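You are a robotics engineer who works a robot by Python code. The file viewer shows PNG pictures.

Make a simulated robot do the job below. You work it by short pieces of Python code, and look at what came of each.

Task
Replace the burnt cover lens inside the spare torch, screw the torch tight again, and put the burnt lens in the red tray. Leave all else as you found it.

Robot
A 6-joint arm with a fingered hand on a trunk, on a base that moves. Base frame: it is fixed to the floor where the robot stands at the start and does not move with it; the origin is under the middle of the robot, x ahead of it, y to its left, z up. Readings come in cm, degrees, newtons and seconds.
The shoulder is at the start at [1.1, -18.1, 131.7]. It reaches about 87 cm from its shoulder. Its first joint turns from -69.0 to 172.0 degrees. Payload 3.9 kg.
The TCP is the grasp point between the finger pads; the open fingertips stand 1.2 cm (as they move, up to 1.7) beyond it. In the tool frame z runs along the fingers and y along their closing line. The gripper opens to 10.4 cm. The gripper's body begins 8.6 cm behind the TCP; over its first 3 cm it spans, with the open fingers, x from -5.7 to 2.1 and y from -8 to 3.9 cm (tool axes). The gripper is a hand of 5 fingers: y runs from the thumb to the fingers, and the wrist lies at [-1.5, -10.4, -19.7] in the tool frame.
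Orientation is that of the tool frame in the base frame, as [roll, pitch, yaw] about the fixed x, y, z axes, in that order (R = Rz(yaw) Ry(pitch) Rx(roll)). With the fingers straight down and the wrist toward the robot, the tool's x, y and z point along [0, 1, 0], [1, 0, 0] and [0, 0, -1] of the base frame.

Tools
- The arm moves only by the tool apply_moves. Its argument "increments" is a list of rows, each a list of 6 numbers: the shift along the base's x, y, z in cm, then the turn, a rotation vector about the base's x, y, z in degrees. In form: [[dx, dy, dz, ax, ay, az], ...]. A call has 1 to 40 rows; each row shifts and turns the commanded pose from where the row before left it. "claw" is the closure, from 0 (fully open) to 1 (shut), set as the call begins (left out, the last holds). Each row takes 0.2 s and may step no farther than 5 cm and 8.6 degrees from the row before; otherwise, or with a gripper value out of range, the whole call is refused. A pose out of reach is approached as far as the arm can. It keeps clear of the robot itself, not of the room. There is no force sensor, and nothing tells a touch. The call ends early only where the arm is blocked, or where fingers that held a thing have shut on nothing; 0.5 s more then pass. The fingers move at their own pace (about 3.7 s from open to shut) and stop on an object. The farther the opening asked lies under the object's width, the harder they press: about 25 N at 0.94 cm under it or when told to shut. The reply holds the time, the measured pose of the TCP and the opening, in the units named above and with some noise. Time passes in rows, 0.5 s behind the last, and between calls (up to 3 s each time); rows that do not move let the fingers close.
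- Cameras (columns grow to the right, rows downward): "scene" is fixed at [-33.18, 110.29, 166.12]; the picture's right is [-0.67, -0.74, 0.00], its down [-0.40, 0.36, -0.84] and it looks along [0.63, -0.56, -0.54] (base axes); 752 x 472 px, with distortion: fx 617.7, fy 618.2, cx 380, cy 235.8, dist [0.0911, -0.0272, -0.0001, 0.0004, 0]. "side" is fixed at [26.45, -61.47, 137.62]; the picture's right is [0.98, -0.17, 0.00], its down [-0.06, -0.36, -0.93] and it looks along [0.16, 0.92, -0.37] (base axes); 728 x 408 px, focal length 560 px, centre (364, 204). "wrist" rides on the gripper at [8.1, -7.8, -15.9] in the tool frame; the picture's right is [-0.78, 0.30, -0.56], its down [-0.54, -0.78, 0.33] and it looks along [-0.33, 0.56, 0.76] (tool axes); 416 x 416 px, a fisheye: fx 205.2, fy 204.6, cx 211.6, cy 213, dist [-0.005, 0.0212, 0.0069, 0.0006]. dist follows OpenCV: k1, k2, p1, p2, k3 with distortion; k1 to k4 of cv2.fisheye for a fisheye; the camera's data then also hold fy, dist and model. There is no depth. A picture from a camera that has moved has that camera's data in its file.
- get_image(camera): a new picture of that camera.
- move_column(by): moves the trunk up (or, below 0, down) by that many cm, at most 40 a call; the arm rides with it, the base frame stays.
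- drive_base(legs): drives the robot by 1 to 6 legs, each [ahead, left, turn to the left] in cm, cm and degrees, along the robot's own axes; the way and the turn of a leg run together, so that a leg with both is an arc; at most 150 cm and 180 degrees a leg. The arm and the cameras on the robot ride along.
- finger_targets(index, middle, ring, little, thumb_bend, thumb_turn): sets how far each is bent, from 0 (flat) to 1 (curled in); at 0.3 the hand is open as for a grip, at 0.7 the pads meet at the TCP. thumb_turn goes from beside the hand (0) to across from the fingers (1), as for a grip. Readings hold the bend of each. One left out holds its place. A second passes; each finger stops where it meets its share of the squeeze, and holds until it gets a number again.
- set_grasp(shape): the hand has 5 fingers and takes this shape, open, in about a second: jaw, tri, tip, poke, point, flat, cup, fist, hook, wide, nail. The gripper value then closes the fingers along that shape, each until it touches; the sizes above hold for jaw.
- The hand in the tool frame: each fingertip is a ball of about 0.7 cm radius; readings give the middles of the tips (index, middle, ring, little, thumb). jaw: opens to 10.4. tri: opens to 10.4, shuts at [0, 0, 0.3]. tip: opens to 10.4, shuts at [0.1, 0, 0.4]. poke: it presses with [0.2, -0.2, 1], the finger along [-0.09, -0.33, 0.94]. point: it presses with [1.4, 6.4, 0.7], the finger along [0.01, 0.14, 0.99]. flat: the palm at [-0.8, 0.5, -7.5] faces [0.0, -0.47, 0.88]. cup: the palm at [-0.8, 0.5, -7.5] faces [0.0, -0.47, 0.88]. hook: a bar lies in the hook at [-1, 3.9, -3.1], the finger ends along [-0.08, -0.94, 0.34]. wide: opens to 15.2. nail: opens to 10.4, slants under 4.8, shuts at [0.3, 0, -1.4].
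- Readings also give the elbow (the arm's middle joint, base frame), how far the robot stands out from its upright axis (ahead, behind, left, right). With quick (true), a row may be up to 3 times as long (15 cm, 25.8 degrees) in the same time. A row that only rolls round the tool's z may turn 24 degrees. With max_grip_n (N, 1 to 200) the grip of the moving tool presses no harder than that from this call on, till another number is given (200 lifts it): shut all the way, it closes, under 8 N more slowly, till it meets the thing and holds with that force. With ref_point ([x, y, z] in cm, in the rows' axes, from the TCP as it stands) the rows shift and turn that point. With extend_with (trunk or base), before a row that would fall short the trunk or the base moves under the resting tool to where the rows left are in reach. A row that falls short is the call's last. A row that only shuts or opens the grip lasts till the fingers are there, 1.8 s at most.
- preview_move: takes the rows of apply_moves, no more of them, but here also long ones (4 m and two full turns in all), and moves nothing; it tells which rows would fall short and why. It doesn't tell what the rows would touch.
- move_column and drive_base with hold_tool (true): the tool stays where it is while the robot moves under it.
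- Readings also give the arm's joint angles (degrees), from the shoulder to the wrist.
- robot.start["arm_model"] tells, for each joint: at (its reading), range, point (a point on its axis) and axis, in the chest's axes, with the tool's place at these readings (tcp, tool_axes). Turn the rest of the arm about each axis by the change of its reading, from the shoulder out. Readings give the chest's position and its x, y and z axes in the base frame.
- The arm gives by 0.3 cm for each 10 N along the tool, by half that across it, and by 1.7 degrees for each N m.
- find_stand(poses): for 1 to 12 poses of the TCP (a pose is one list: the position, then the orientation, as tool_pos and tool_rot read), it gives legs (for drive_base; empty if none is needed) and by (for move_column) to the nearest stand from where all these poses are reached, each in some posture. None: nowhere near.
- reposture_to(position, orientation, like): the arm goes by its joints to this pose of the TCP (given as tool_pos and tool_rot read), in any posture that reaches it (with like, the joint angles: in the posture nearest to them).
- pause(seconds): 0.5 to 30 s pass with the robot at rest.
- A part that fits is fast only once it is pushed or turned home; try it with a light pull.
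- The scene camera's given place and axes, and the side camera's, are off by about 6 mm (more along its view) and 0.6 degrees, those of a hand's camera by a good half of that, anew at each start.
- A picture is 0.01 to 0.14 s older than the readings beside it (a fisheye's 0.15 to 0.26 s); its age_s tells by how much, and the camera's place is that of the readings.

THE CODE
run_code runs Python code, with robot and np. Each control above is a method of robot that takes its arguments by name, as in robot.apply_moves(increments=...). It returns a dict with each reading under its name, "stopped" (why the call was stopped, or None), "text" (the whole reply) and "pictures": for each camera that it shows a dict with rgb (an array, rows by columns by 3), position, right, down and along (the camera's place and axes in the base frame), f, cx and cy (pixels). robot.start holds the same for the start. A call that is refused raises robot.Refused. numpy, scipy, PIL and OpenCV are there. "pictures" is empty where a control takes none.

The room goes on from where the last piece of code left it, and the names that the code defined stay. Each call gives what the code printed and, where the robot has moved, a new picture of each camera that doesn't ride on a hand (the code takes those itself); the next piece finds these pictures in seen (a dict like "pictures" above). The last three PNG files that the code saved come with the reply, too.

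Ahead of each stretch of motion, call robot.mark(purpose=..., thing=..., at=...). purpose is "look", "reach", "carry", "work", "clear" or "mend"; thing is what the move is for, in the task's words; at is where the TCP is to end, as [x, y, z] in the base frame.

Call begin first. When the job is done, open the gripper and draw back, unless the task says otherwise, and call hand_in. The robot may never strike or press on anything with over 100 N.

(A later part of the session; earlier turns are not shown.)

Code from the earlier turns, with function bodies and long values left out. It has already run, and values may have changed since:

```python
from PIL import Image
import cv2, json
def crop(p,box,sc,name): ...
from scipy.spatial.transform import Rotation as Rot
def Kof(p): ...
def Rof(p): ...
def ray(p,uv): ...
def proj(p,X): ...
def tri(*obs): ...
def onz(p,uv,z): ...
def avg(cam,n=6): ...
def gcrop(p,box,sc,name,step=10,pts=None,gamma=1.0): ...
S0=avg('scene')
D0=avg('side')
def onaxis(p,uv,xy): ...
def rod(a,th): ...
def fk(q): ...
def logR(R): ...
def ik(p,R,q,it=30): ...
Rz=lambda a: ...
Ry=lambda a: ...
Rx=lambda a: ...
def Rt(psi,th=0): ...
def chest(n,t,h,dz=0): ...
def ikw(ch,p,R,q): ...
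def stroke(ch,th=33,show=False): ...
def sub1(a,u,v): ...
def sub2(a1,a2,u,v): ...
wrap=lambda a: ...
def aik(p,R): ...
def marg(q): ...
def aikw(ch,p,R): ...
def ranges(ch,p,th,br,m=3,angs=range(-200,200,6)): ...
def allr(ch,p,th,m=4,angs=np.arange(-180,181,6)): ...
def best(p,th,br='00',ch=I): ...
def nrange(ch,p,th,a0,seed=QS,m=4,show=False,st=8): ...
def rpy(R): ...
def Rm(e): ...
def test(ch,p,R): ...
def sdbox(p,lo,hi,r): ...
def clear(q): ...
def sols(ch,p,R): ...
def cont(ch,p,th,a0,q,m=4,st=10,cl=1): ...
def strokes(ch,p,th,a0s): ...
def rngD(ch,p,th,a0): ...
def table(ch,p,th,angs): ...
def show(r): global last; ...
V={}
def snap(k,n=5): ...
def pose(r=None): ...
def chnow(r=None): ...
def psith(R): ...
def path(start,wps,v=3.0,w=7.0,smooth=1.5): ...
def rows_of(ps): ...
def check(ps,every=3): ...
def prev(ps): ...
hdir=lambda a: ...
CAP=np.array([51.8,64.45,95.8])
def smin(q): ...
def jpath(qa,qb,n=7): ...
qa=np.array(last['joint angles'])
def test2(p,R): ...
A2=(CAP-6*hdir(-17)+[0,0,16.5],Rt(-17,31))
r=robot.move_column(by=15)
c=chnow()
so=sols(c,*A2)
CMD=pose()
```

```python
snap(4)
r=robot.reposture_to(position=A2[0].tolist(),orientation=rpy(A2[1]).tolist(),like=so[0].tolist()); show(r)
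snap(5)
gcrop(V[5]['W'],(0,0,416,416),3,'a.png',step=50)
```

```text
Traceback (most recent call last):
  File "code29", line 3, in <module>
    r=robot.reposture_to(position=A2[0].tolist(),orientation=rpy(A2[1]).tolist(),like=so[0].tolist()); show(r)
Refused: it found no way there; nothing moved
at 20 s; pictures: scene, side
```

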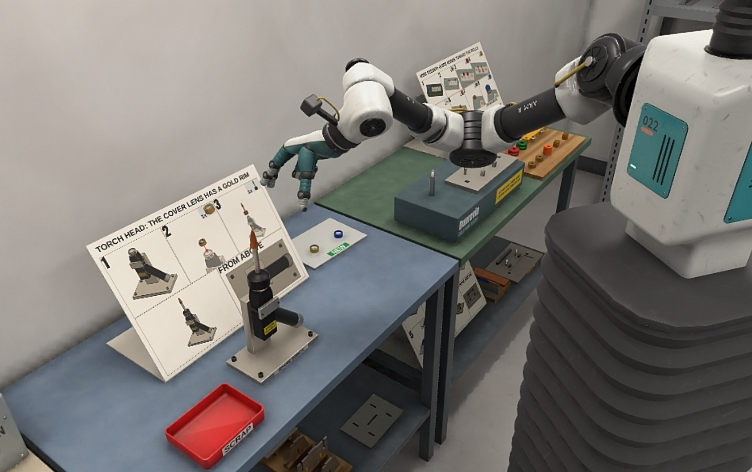

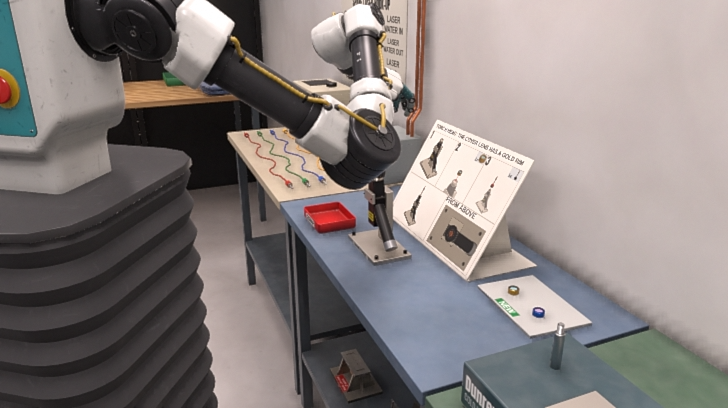

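```python
for p,a in[((54.4,61.4,113.5),40),((53,62.5,113),30),((52.5,63.5,113),45),((55,60,112.5),20),((51.8,64.4,113),58)]:
    print(p,a,[(q.round(0).astype(int).tolist(),round(float(clear(q)),1),smin(q)) for q in sols(c,p,Rt(a,31))])
```

```text
(54.4, 61.4, 113.5) 40 [([30, 39, 0, 99, 43, -79, 44], 10.4, -11.0), ([31, 50, 0, 79, -122, 69, -152], 14.6, 12.3), ([-45, 144, 0, 83, -147, -11, -30], 15.3, 3.5), ([-43, 142, 0, 99, 137, 7, 43], 15.7, -2.8)]
(53, 62.5, 113) 30 [([29, 31, 0, 102, 28, -83, 53], 7.5, -11.9), ([30, 47, 0, 87, -134, 71, -135], 13.6, 12.9), ([-45, 132, 0, 88, -42, -1, -139], 17.9, -1.1)]
(52.5, 63.5, 113) 45 [([32, 34, 0, 96, 43, -81, 38], 9.2, -11.7), ([34, 45, 0, 77, -122, 71, -157], 13.3, 12.6), ([-46, 143, 0, 99, 119, 10, 60], 15.5, -3.1)]
(55, 60, 112.5) 20 [([25, 33, 0, 105, 23, -83, 63], 7.9, -11.4), ([26, 52, 0, 92, -138, 71, -122], 14.9, 12.3), ([-42, 125, 0, 104, 18, -21, 161], 19.2, 4.4), ([-43, 141, 0, 89, -115, 8, -50], 15.7, -0.8)]
(51.8, 64.4, 113) 58 [([38, 34, 0, 89, 53, -83, 23], 10.1, -11.4), ([-51, 137, 0, 90, 60, 19, 103], 17.2, -3.0)]
at 20 s; pictures: none, as the robot has not moved
```

```python
A2=(np.array([54.4,61.4,113.5]),Rt(40,31))
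q,ok=ikw(c,*A2,[30,39,0,99,43,-79,44])
robot.mark(purpose='mend',thing='wrist posture for the torch nose',at=A2[0].tolist())
r=robot.reposture_to(position=A2[0].tolist(),orientation=rpy(A2[1]).tolist(),like=q.tolist()); show(r)
snap(5)
gcrop(V[5]['W'],(0,0,416,416),3,'a.png',step=50)
```

```text
| None [54.34, 61.36, 113.46] [-179.9, -31.3, 129.8] open 10.22 q [29.7, 38.4, 0.0, 99.2, 42.9, -79.9, 44.3] t 26.4
at 26 s; pictures: scene, side, a.png
```

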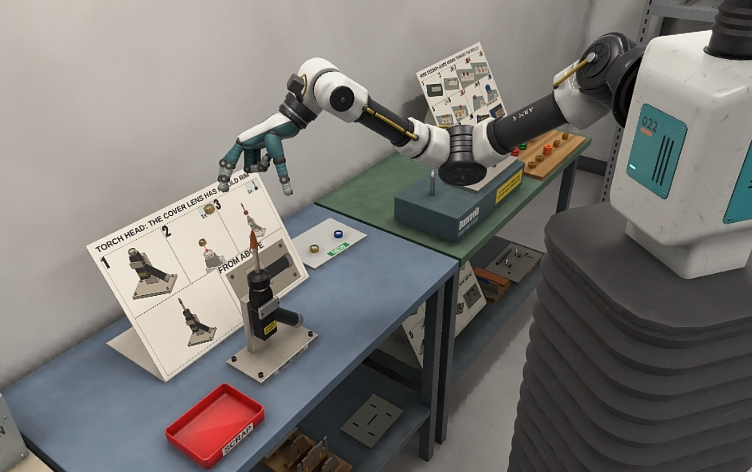

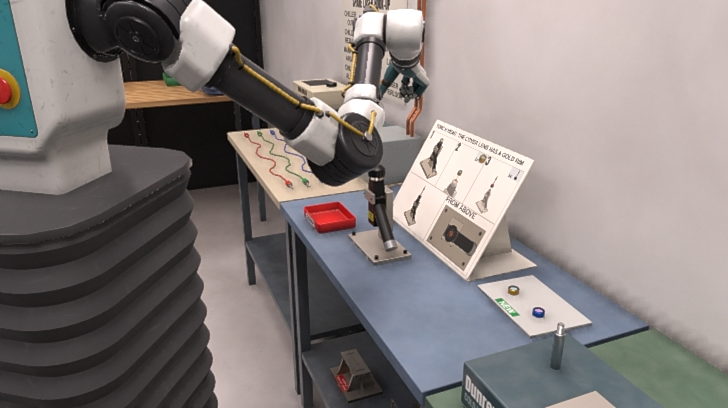

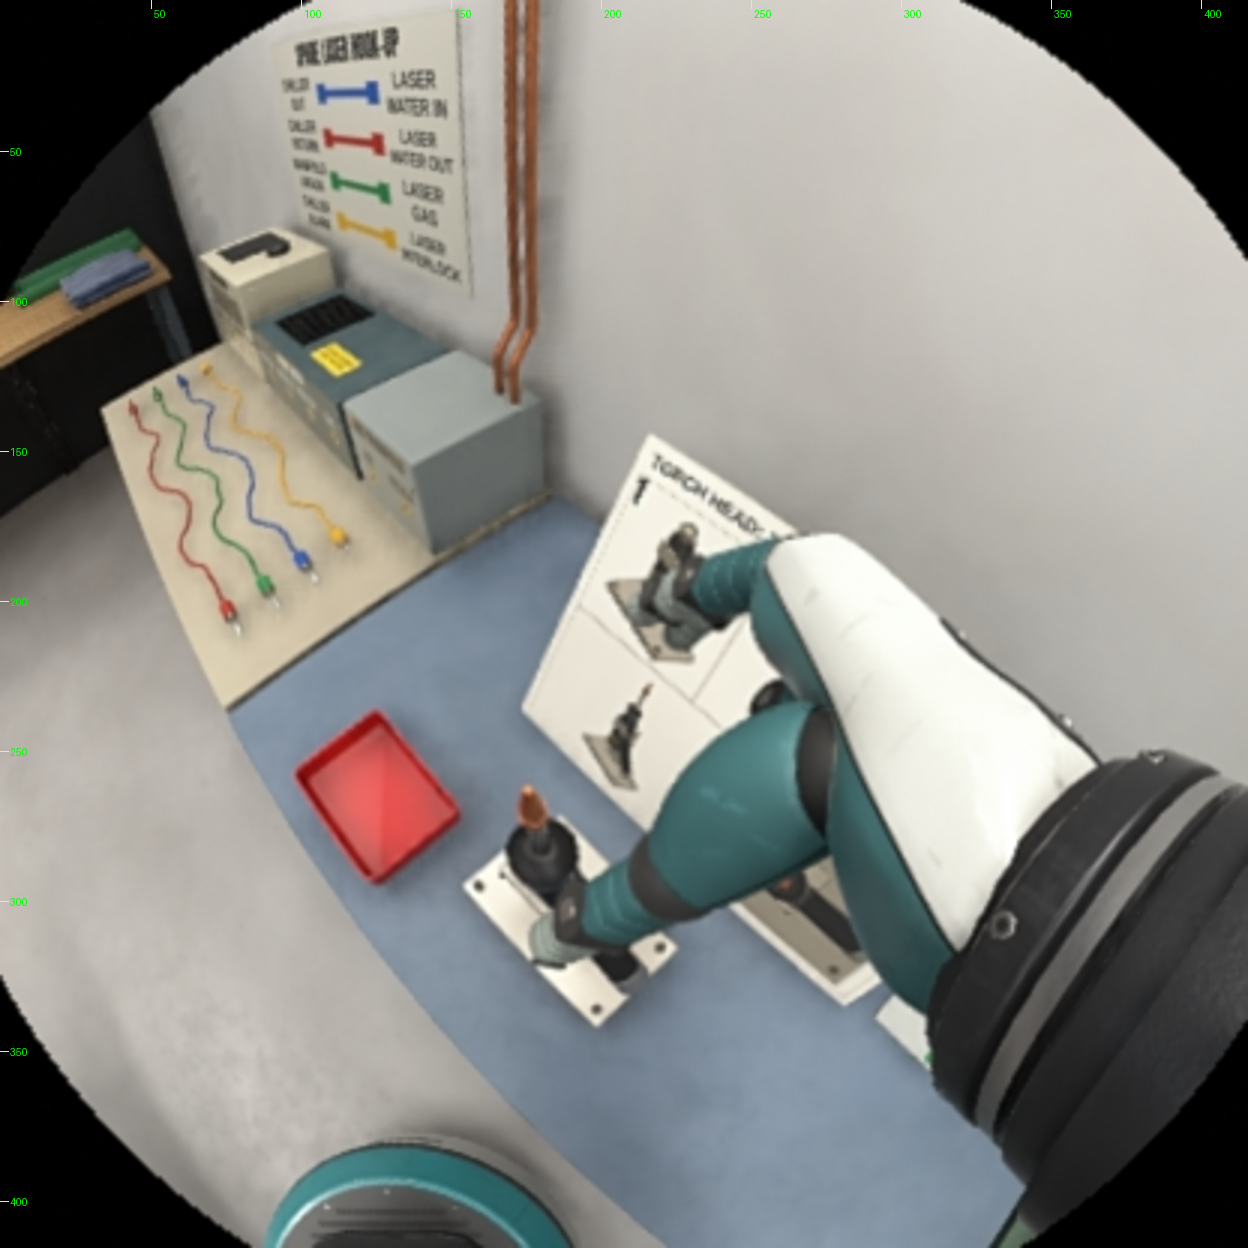

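```python
CMD=A2
U=CAP+[0,0,15]
prev(path(CMD,[(U,Rt(20,31)),(U,Rt(-55,31)),(U,Rt(20,31)),(U,Rt(100,31))],w=8))
PTS=dict(tip=[51.8,64.5,107.05],
 b1=tri((V[2]['W'],(139,243.7)),(S0,(260.2,374.3)))[0], b2=tri((V[2]['W'],(200,272.3)),(S0,(310,333.3)))[0],
 b3=tri((V[2]['W'],(214.3,242)),(V[5]['W'],(219.7,315.3)))[0],
 s1=[73.24,86.22,102.64],s2=[82.35,45.44,102.69],s3=tri((V[3]['W'],(101,227)),(S0,(165.5,382)))[0],s4=[68.3,42.19,76.98],
 gold=[75.1,35,77.6],blue=[76.4,26.1,77.6],c1=[69.55,39.4,76.9],c2=[72.33,19.8,76.9],c3=[85.81,21.6,77],
 p1=tri((V[2]['W'],(133,246)),(S0,(260.8,381.7)))[0],p2=tri((V[2]['W'],(203,280)),(S0,(317.5,334)))[0])
CAMS={'W%d'%k:V[k]['W'] for k in range(6)}; CAMS['S']=V[5]['S']; CAMS['D']=V[5]['D']; CAMS['D0']=D0
from PIL import ImageDraw
def sheet(names,cams,fn,hw=7,sc=10,marks=None):
    w=(2*hw+1)*sc; im=Image.new('RGB',(w*len(cams),w*len(names)))
    for i,n_ in enumerate(names):
        for j,cn in enumerate(cams):
            uv=proj(CAMS[cn],PTS[n_])[0]; u,v=np.round(uv).astype(int)
            t=Image.fromarray(CAMS[cn]['rgb']).crop((u-hw,v-hw,u+hw+1,v+hw+1)).resize((w,w),Image.BICUBIC); d=ImageDraw.Draw(t)
            d.text((2,2),'%s %s %d,%d'%(n_,cn,u,v),fill=(255,0,255))
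            m=(u,v) if marks is None else marks.get((n_,cn))
            if m is not None:
                X=(m[0]-u+hw+.5)*sc;Y=(m[1]-v+hw+.5)*sc; d.ellipse([X-2,Y-2,X+2,Y+2],fill=(0,255,0))
            im.paste(t,(j*w,i*w))
    im.save(fn)
def blob(p,uv,rad):
    g=p['rgb'].astype(float).mean(2); uv=np.array(uv,float); yy,xx=np.mgrid[:g.shape[0],:g.shape[1]]
    for k in range(8):
        m=np.hypot(xx-uv[0],yy-uv[1])<rad
        if m.sum()<5:return None
        lo,hi=g[m].min(),np.percentile(g[m],80); w=np.clip((lo+.6*(hi-lo))-g,0,None)*m
        if w.sum()==0:return None
        uv=np.array([(w*xx).sum(),(w*yy).sum()])/w.sum()
    return uv
def corner(p,uv,win=5):
    g=p['rgb'].astype(np.float32)[...,0].copy()
    if not(win+3<uv[0]<g.shape[1]-win-3 and win+3<uv[1]<g.shape[0]-win-3):return None
    return cv2.cornerSubPix(g,np.array([[uv]],np.float32),(win,win),(-1,-1),(3,40,.001))[0,0].astype(float)
OBS={}
for n_ in PTS:
    for cn,p in CAMS.items():
        uv=proj(p,PTS[n_])[0]
        if n_ in('b1','b2','b3'): m=blob(p,uv,4)
        elif n_[0] in 'scp': m=corner(p,uv)
        else: m=np.round(uv)
        if m is not None: OBS[n_,cn]=m
N=list(PTS)
sheet(N[:8],list(CAMS),'a.png',marks=OBS); sheet(N[8:],list(CAMS),'b.png',marks=OBS)
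```

```text
every row is in reach
fingertips at the last pose, as now bent (base frame): [[49.9, 70.0, 111.0], [51.3, 70.4, 110.0], [56.8, 64.6, 114.2], [58.1, 64.8, 114.3], [52.8, 58.5, 110.6]]
at 26 s; pictures: scene, side, a.png, b.png
```

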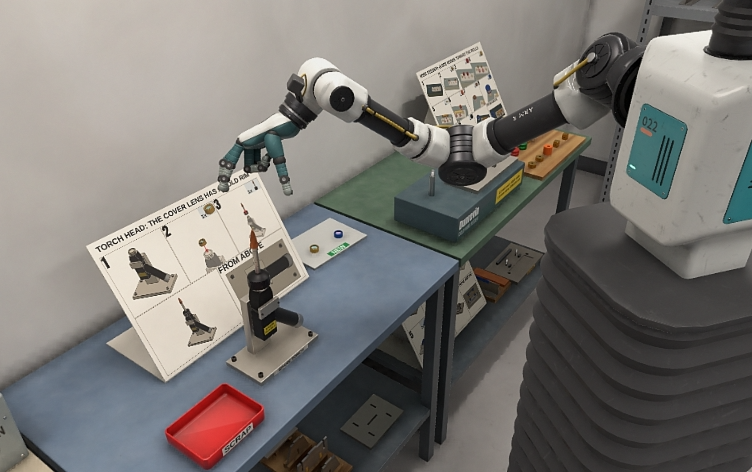

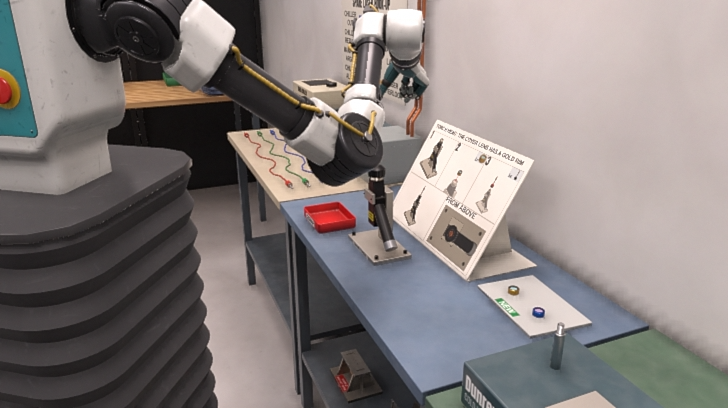

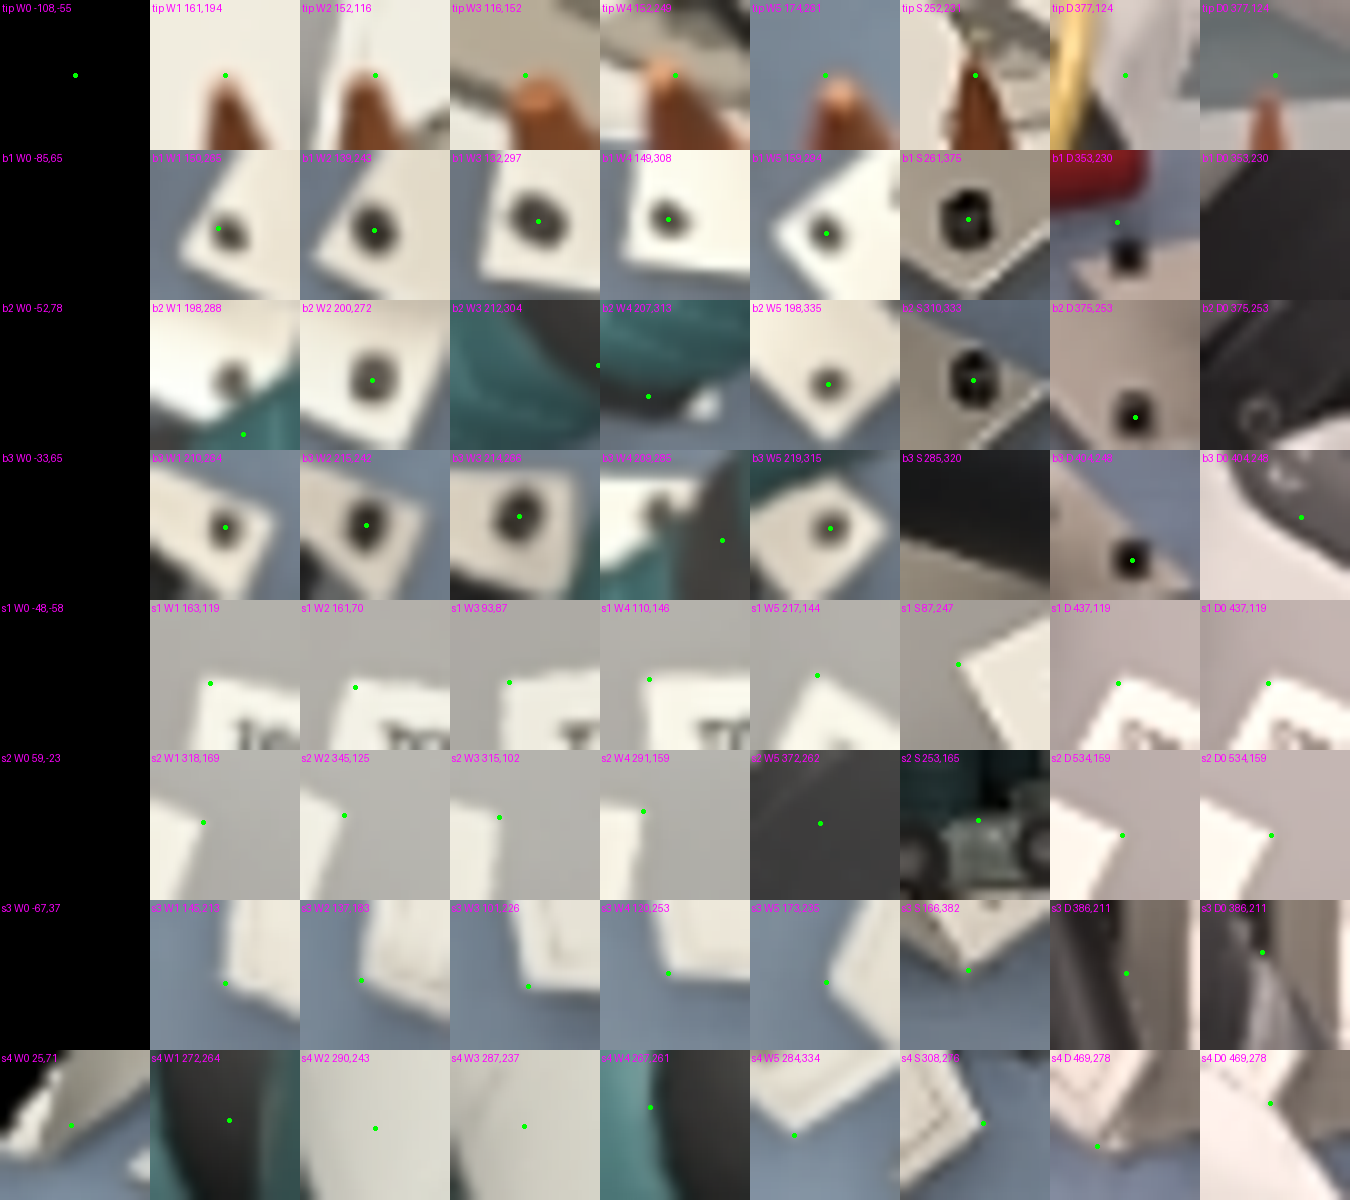

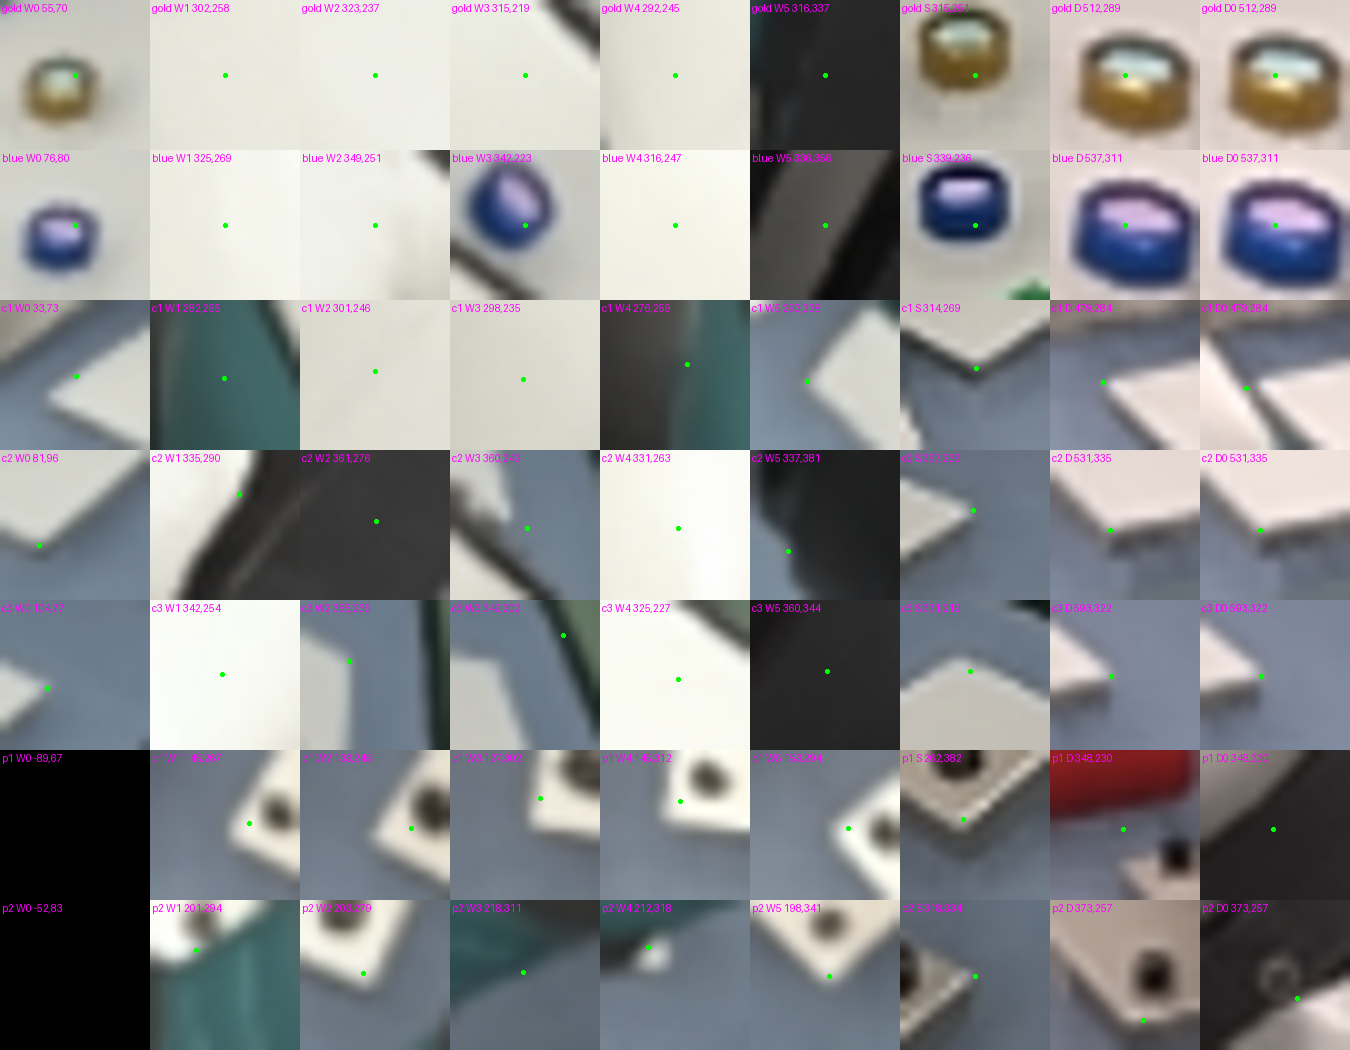

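```python
from scipy.optimize import least_squares
O={}
def auto(n_,cs):
    for k in cs.split(): O[n_,k]=OBS[n_,k]
def man(n_,cn,tx,ty): O[n_,cn.replace('D0','D')]=np.round(proj(CAMS[cn],PTS[n_])[0])+(np.array([tx,ty])-75)/10
for a in[('tip','W1',75,88),('tip','W2',63,82),('tip','W3',87,95),('tip','W4',62,72),('tip','W5',91,92),('tip','S',74,62),('tip','D0',68,95),('b1','W1',79,83),('b1','D',78,107),('b2','W1',82,80),('b3','W4',57,62),('gold','W0',60,91),('gold','S',63,50),('gold','D',86,83),('blue','W0',61,88),('blue','W3',61,55),('blue','S',63,50),('blue','D',85,85),('c1','W0',45,96),('c3','W3',48,60),('c3','S',63,57)]: man(*a)
auto('b1','W2 W3 W4 W5 S');auto('b2','W2 W5 S D');auto('b3','W1 W2 W3 W5 D');auto('s1','W1 W2 W3 W4 W5 S D');auto('s2','W1 W2 W3 W4 D');auto('s3','W1 W2 W3 W4 W5 S');auto('s4','W5 S');auto('c1','W5 S D');auto('c2','W0 S D');auto('c3','W0 W2 D')
def adj(p,d):
    q=dict(p);R=Rot.from_matrix(Rof(p)).as_matrix(); q['position']=p['position']+R@d[:3]; R=R@Rot.from_rotvec(d[3:6],degrees=True).as_matrix()
    q['right'],q['down'],q['along']=R.T; return q
def BA():
    global CAL,XP,CC
    ns=sorted({k[0] for k in O}); ws=sorted({k[1] for k in O if k[1][0]=='W'})
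    def unpack(x):
        cal={'W':x[:6],'S':x[6:12],'D':x[12:18]}; pv=x[18:18+6*len(ws)].reshape(-1,6); X=dict(zip(ns,x[18+6*len(ws):].reshape(-1,3)))
        cc={w:adj(CAMS[w],cal['W']+pv[i]) for i,w in enumerate(ws)}; cc['S']=adj(CAMS['S'],cal['S']);cc['D']=adj(CAMS['D'],cal['D'])
        return cal,pv,X,cc
    def res(x):
        cal,pv,X,cc=unpack(x)
        e=[(proj(cc[k[1]],X[k[0]])[0]-uv)/(.5 if k[0][0] in 'sc' else .25) for k,uv in O.items()]
        return np.r_[np.ravel(e),cal['W']/.25,cal['S']/.5,cal['D']/.5,(pv/[.03,.03,.03,.06,.06,.06]).ravel()]
    so=least_squares(res,np.r_[np.zeros(18+6*len(ws)),np.ravel([PTS[n_] for n_ in ns])],loss='soft_l1')
    CAL,pv,XP,CC=unpack(so.x); sd=np.sqrt(np.diag(np.linalg.inv(so.jac.T@so.jac)))
    print(CAL,sd[:6]);print(pv);print('rms',np.sqrt(np.mean(so.fun[:2*len(O)]**2)))
    for i,n_ in enumerate(ns):print(n_,XP[n_],sd[18+6*len(ws)+3*i:][:3])
BA()
robot.mark(purpose='reach',thing='torch nose',at=CAP.tolist())
r=robot.move_column(by=-14); show(r); c=chnow(); print(r['chest position'])
snap(6)
gcrop(V[6]['W'],(0,0,416,416),3,'a.png',step=50)
```

```text
{'W': array([0.2 , 0.02, 0.2 , 0.05, 0.52, 0.49]), 'S': array([-0.08, -0.32, -0.51, -0.28,  0.1 , -0.08]), 'D': array([ 0.05, -0.18, -0.18, -0.09,  0.2 ,  0.32])} [0.12 0.17 0.23 0.12 0.15 0.08]
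[[ 0.   -0.01 -0.01  0.04 -0.02  0.02]
 [-0.01 -0.01 -0.02 -0.   -0.05  0.  ]
 [ 0.03  0.04  0.03 -0.06  0.05  0.01]
 [-0.04 -0.03 -0.01  0.   -0.05  0.04]
 [ 0.04  0.01  0.   -0.04  0.15 -0.01]
 [-0.01  0.    0.01  0.06  0.01 -0.05]]
rms 0.5012907003941697
b1 [47.23 69.11 77.47] [0.14 0.13 0.34]
b2 [50.32 54.87 77.37] [0.14 0.13 0.33]
b3 [57.74 56.46 77.4 ] [0.14 0.13 0.34]
blue [77.06 25.77 77.31] [0.17 0.18 0.34]
c1 [69.59 39.31 76.58] [0.18 0.17 0.35]
c2 [72.37 19.6  76.6 ] [0.19 0.2  0.35]
c3 [86.13 21.49 76.65] [0.21 0.2  0.36]
gold [75.82 34.71 77.26] [0.17 0.17 0.35]
s1 [ 73.96  86.33 102.18] [0.19 0.18 0.32]
s2 [ 82.8   45.29 102.35] [0.2  0.14 0.31]
s3 [59.16 83.14 76.36] [0.18 0.17 0.37]
s4 [67.92 42.13 76.55] [0.25 0.22 0.44]
tip [ 52.22  64.3  106.65] [0.12 0.11 0.28]
| None [54.32, 61.52, 99.63] [-180.0, -31.2, 129.8] open 10.22 q [29.7, 42.2, 0.0, 103.6, 45.5, -79.1, 47.6] t 28.6
[-3.99, 22.89, 120.32]
at 29 s; pictures: scene, side, a.png
```

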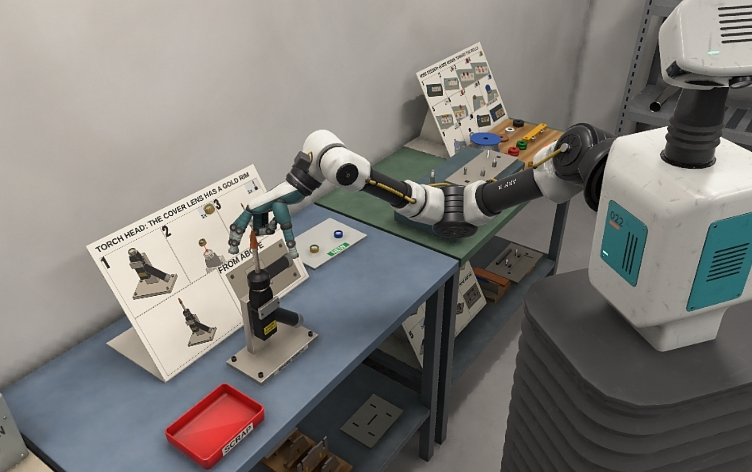

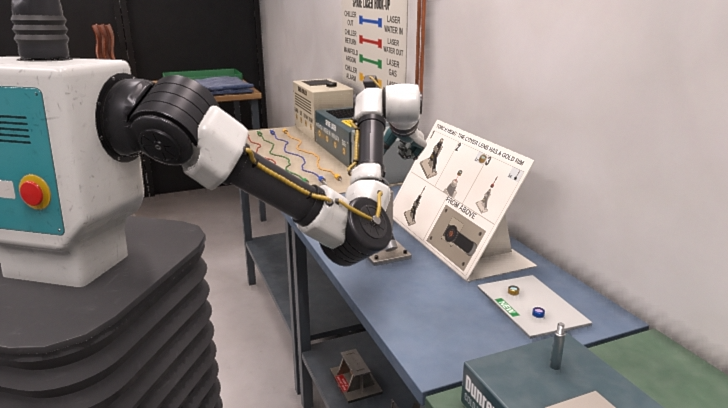

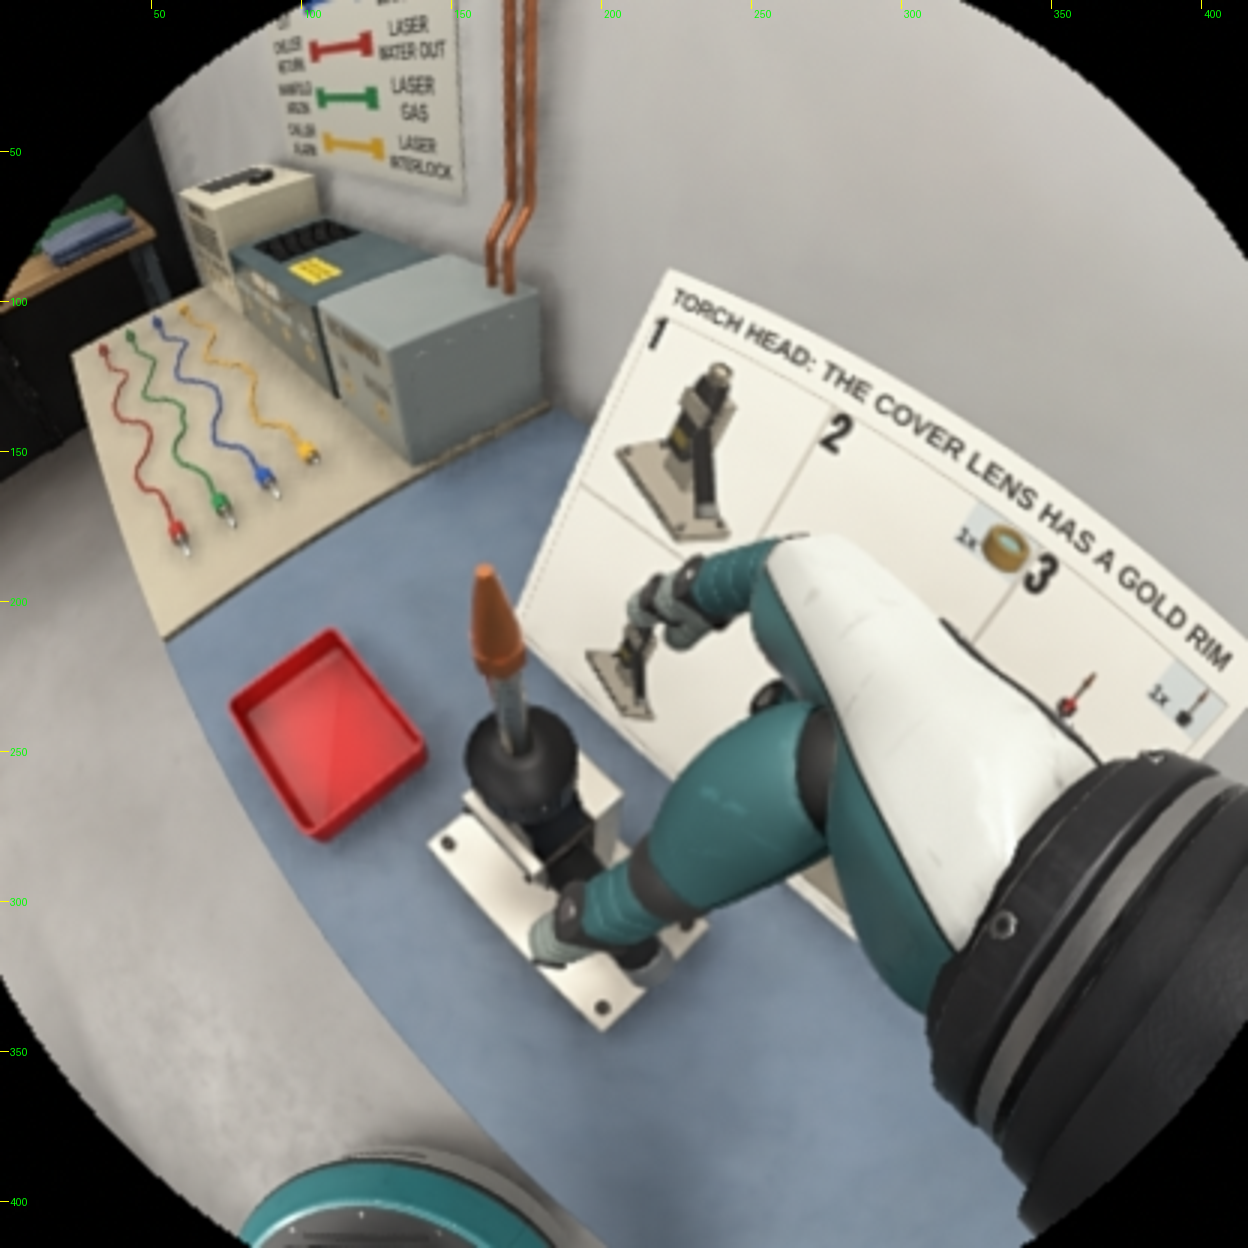

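```python
def go(wps,v=3.0,w=7.5,smooth=1.5,pad=0,dry=False,**kw):
    global CMD
    ps=path(CMD,wps,v,w,smooth); rows=rows_of(ps)+[[0.]*6]*pad
    t=robot.preview_move(increments=rows)['text'].split('\n')[0]
    if dry or not t.startswith('every row'):
        print(len(rows),t); check(ps,2)
        if not dry: raise RuntimeError('not in reach')
        return ps
    r=robot.apply_moves(increments=rows,**kw); CMD=ps[-1]; show(r)
    p,R=pose(); print('   err',p-CMD[0],np.degrees(logR(R@CMD[1].T)),'tips',r['fingertips'][0],r['fingertips'][1],r['fingertips'][4],'chest z',r['chest position'][2])
    return r
def cmdpos():
    t=robot.preview_move(increments=[[0]*6]); ft=np.array(t['fingertips at the last pose, as now bent (base frame)']); f=np.array(last['fingertips'])
    R=Rot.align_vectors(ft-ft.mean(0),f-f.mean(0))[0].as_matrix(); return ft.mean(0)-R@f.mean(0),R
cp=cmdpos();print(cp[0],psith(cp[1]))
CMD=(cp[0],pose()[1])
CAP=np.array([52.2,64.3,95.5]); G=np.array([0.03,0.0,0.9])
def capp(a,dz=0,dh=0,base=None):
    R=Rt(a,31); return ((CAP if base is None else np.array(base))+[0,0,dz]+dh*hdir(a)-R@G,R)
robot.mark(purpose='reach',thing='torch nose',at=capp(-55)[0].tolist())
go([capp(15,1.2,-1.2),capp(-15,.6,-.4),capp(-35,.4,-.2),capp(-55,.2)],claw=0.36)
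snap(7)
gcrop(V[7]['W'],(110,150,300,340),6,'a.png',step=20,gamma=.7)
gcrop(V[7]['S'],(210,210,320,320),9,'b.png',gamma=.7,pts=proj(CC['S'],pose()[0]+np.array(last['fingertips'])@pose()[1].T))
gcrop(V[7]['D'],(330,110,420,200),10,'c.png',gamma=.7,pts=proj(CC['D'],pose()[0]+np.array(last['fingertips'])@pose()[1].T))
```

```text
[54.41 61.37 99.49] (np.float64(40.35285131096135), np.float64(30.565050851781862), np.float64(0.6015587274796237))
| None [51.69, 64.11, 96.47] [-179.9, -30.7, 34.9] open 6.67 q [47.1, -2.9, 0.0, 71.4, -51.4, -105.7, 114.7] t 32.2
   err [-0.11  0.09  0.01] [-0.1   0.3  -0.05] tips [0.87, 3.93, 0.33] [-0.92, 4.13, 0.4] [-0.02, -4.07, 0.34] chest z 120.59
at 32 s; pictures: scene, side, a.png, b.png, c.png
```

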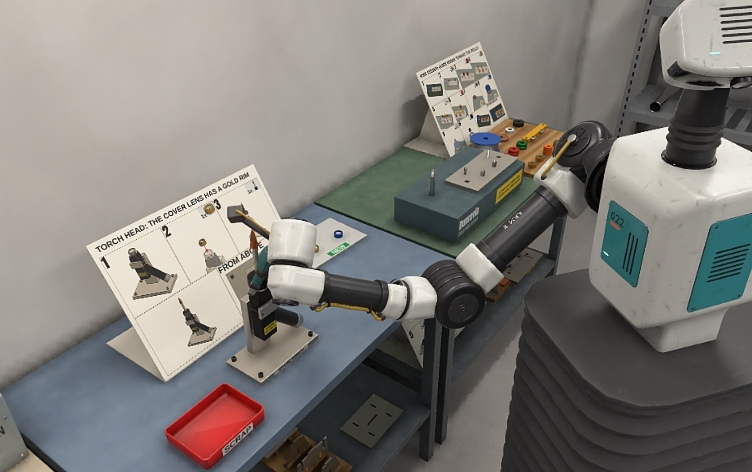

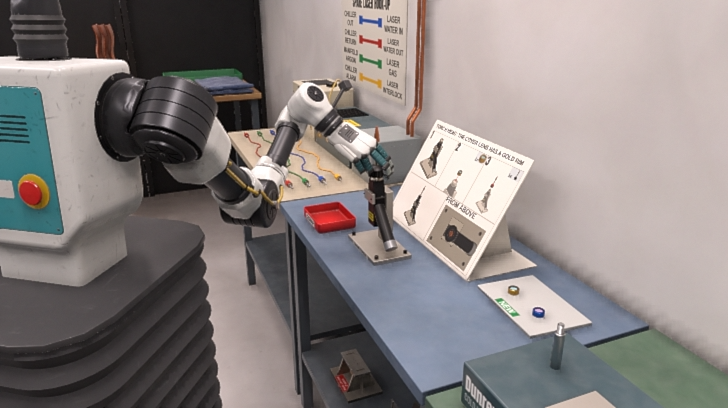

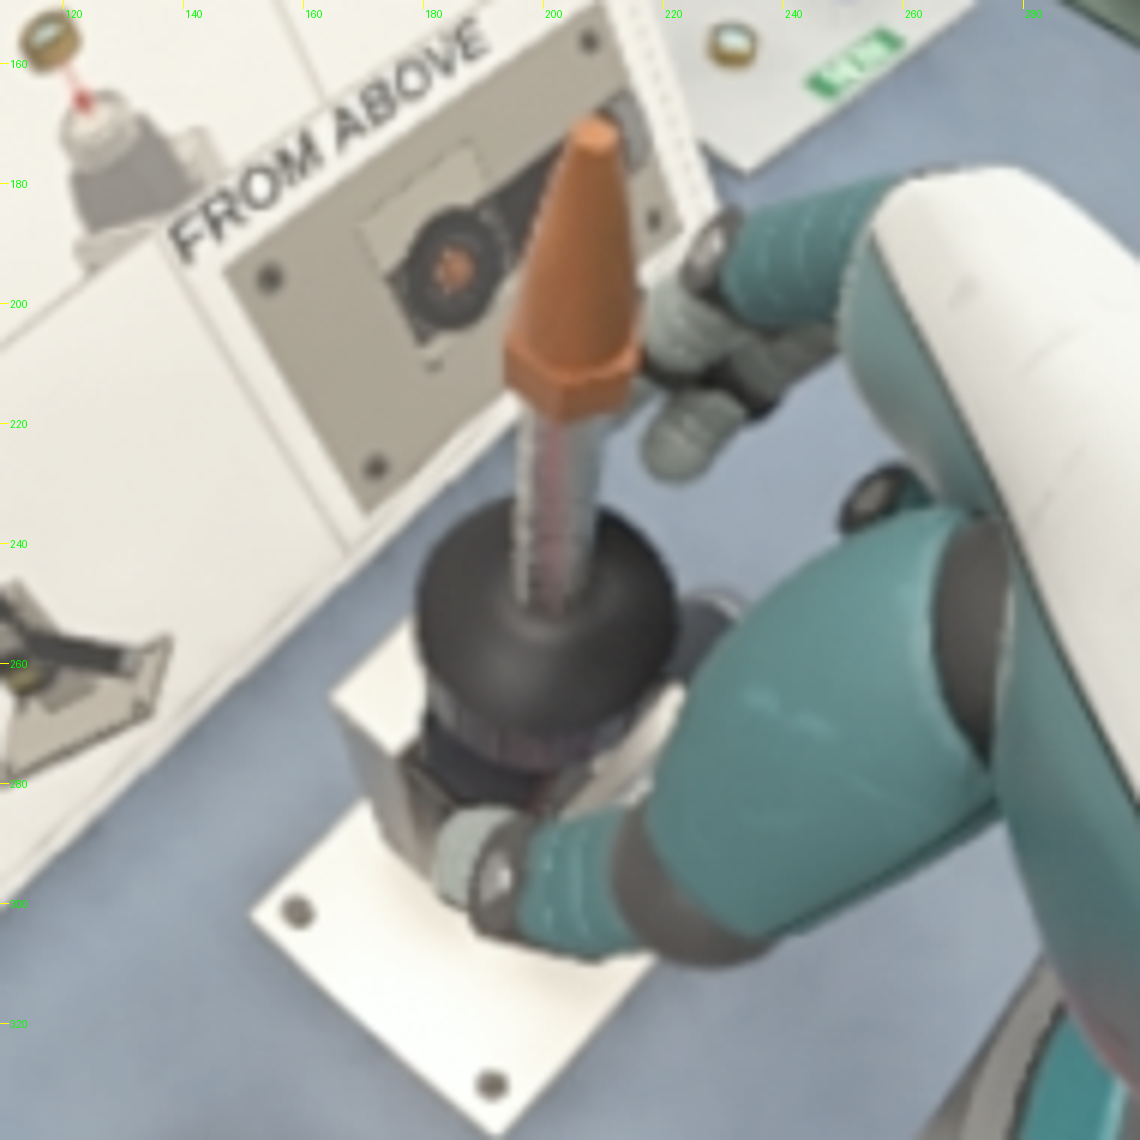

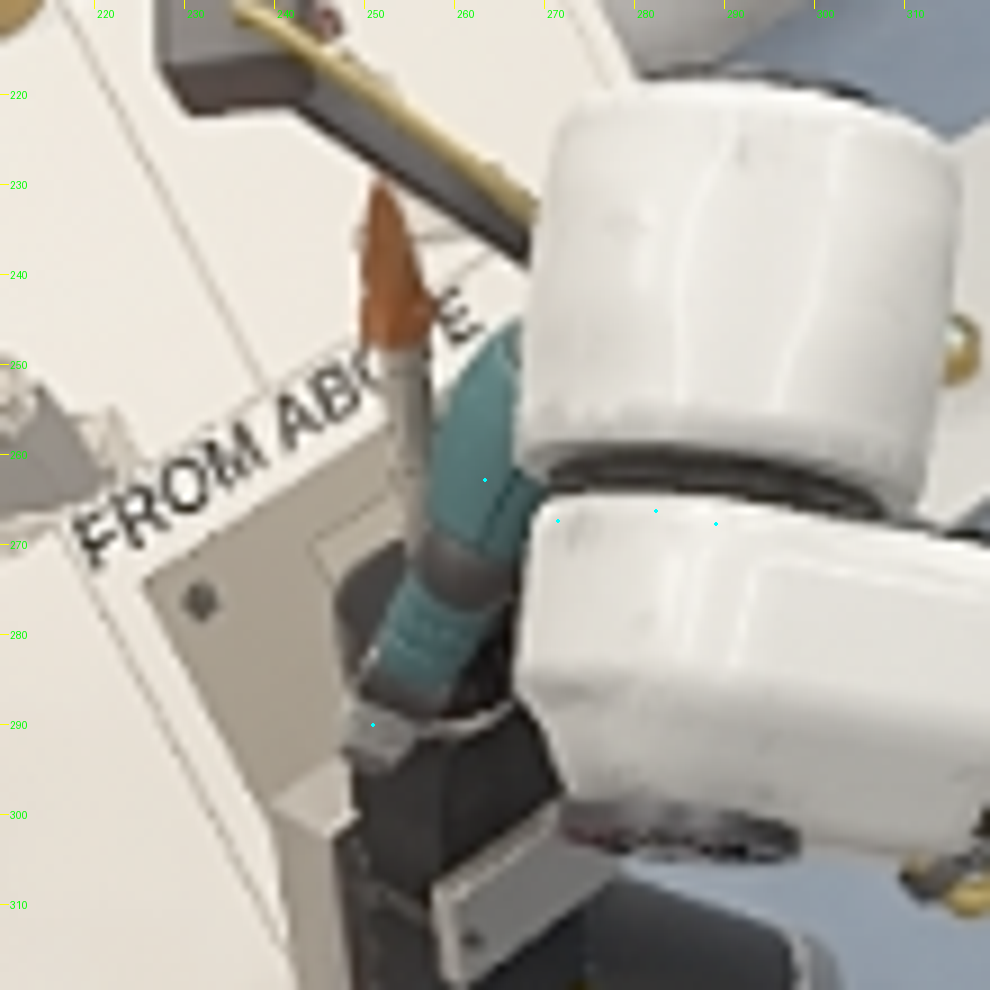

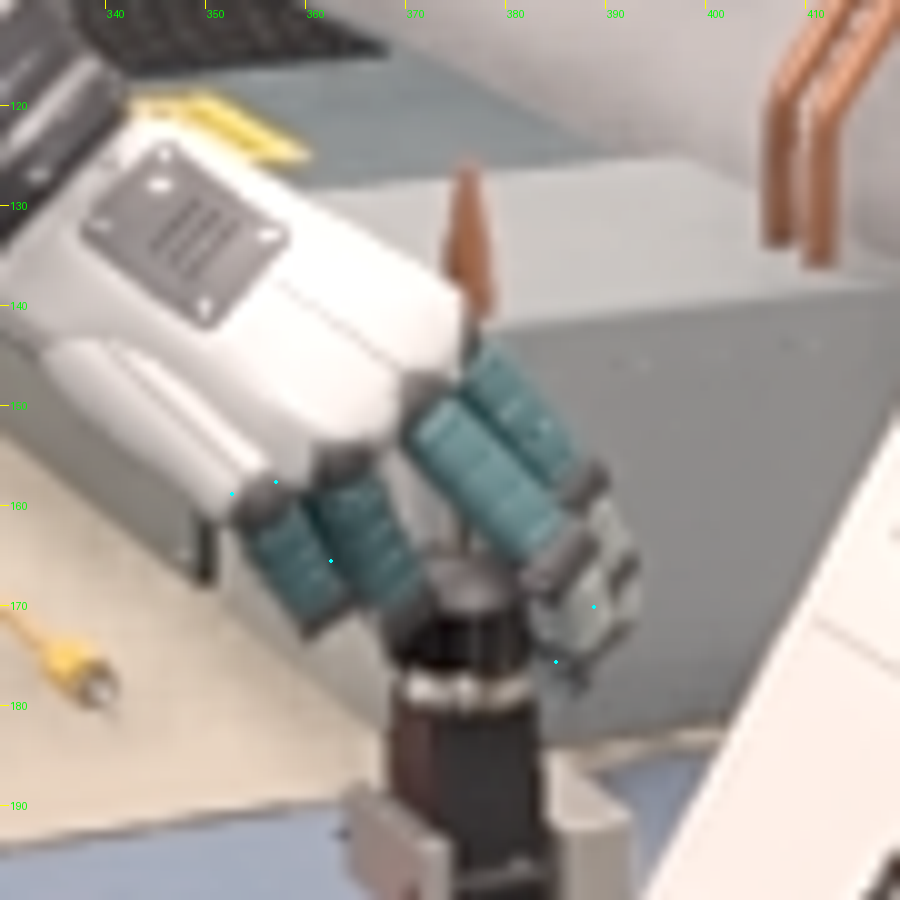

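```python
def addview(k,names=None):
    CAMS['W%d'%k]=V[k]['W']; cal=adj(V[k]['W'],CAL['W']); out=[]
    for n_ in names:
        uv=proj(cal,XP[n_])[0]
        m=blob(cal,uv,4) if n_ in('b1','b2','b3','b4') else corner(cal,uv)
        if m is not None and np.linalg.norm(m-uv)<2.5: O[n_,'W%d'%k]=m
        print(k,n_,uv,None if m is None else m-uv)
PTS['b4']=tri((CC['S'],(233.5,358.5)),(adj(V[7]['W'],CAL['W']),(159.2,301.5)))[0]; XP['b4']=PTS['b4']; O['b4','S']=blob(CAMS['S'],(233.5,358.5),4)
addview(6,['b1','b2','s1']); addview(7,['b1','b4','s1','s2','s3','c1','c2'])
O['tip','W6']=np.array([161.2,190.2]); O['tip','W7']=np.array([110+595/6-.5,150+133/6-.5]); O['gold','W7']=np.array([110+732/6-.5,150+46/6-.5])
BA()
im=Image.new('RGB',(250*6,750))
for j,k in enumerate([1,3,4,5,6,7]):
    p,R=pose(V[k]['r']); ft=p+np.array(V[k]['r']['fingertips'])@R.T
    for i,(cn,f) in enumerate([('S',4),('S',0),('D',1)]):
        cam=dict(CC[cn]);cam['rgb']=V[k][cn]['rgb'];uv=proj(cam,ft[f])[0];u,v=uv.round().astype(int)
        rr=.7*cam['f']/((ft[f]-cam['position'])@cam['along'])
        im.paste(gcrop(cam,(u-12,v-12,u+13,v+13),10,None,step=100,pts=[uv+rr*np.array([np.cos(a),np.sin(a)]) for a in np.arange(12)*np.pi/6]),(250*j,250*i))
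im.save('a.png')
def circ(cn,r,n=24): a=np.arange(n)*2*np.pi/n; return np.array(cn)+r*np.c_[np.cos(a),np.sin(a),0*a]
def balls(cam,r):
    p,R=pose(r); out=[]
    for f in p+np.array(r['fingertips'])@R.T:
        d=f-cam['position'];d/=np.linalg.norm(d);e1=np.cross(d,[0.1,.2,1]);e1/=np.linalg.norm(e1);e2=np.cross(d,e1)
        out+=[f+.7*(np.cos(a)*e1+np.sin(a)*e2) for a in np.arange(12)*np.pi/6]
    return proj(cam,out)
x,y,z=XP['tip']; M=np.r_[circ([x,y,z-10.4],2),circ([x,y,z-12.1],2)]
gcrop(V[7]['W'],(150,190,270,320),8,'b.png',gamma=.7,pts=np.r_[balls(CC['W7'],V[7]['r']),proj(CC['W7'],M)])
im=Image.new('RGB',(1200,600)); im.paste(gcrop(D0,(356,150,396,190),15,None,gamma=.6,pts=proj(CC['D'],M)),(0,0)); im.paste(gcrop(S0,(240,260,280,300),15,None,gamma=.6,pts=proj(CC['S'],M)),(600,0)); im.save('c.png')
```

```text
6 b1 [149.39 281.4 ] [-0.52 -0.71]
6 b2 [200.85 335.75] [-0.51 -0.25]
6 s1 [223.48  90.73] [-0.95 -1.83]
7 b1 [192.04 329.94] [-0.42  0.49]
7 b4 [159.42 301.5 ] [-0.25  0.14]
7 s1 [-34.75 181.91] None
7 s2 [188.53  66.29] [-0.6   0.43]
7 s3 [ 94.25 315.45] [-0.5   0.23]
7 c1 [234.68 178.18] [0. 0.]
7 c2 [272.96 149.59] [-0.06 -4.67]
{'W': array([0.21, 0.04, 0.21, 0.09, 0.45, 0.48]), 'S': array([ 0.08, -0.33, -0.56, -0.31,  0.01, -0.06]), 'D': array([ 0.09, -0.09, -0.17, -0.04,  0.17,  0.28])} [0.05 0.15 0.21 0.09 0.09 0.07]
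[[ 0.   -0.01 -0.    0.04 -0.01  0.03]
 [-0.02 -0.01 -0.02  0.01 -0.09 -0.  ]
 [ 0.01  0.03  0.02 -0.04  0.02 -0.  ]
 [-0.1  -0.03 -0.01  0.01 -0.06  0.03]
 [ 0.02  0.01 -0.   -0.04  0.08 -0.02]
 [-0.01 -0.01  0.01  0.11 -0.   -0.04]
 [ 0.06  0.04  0.02 -0.04  0.03  0.01]
 [ 0.01 -0.01 -0.01 -0.01  0.02  0.01]]
rms 0.550048011649867
b1 [47.21 69.21 77.47] [0.06 0.06 0.32]
b2 [50.3  54.94 77.35] [0.06 0.07 0.31]
b3 [57.73 56.57 77.38] [0.07 0.07 0.32]
b4 [54.65 70.8  77.38] [0.09 0.07 0.34]
blue [77.1  25.89 77.27] [0.1  0.12 0.32]
c1 [69.59 39.4  76.59] [0.1  0.12 0.33]
c2 [72.41 19.71 76.55] [0.13 0.16 0.33]
c3 [86.19 21.62 76.6 ] [0.14 0.15 0.34]
gold [75.87 34.85 77.22] [0.09 0.11 0.32]
s1 [ 73.9   86.44 102.25] [0.13 0.13 0.3 ]
s2 [ 82.82  45.4  102.33] [0.13 0.09 0.29]
s3 [59.13 83.25 76.38] [0.1  0.11 0.35]
s4 [67.92 42.25 76.54] [0.21 0.18 0.42]
tip [ 52.19  64.37 106.66] [0.04 0.05 0.26]
at 32 s; pictures: a.png, b.png, c.png
```

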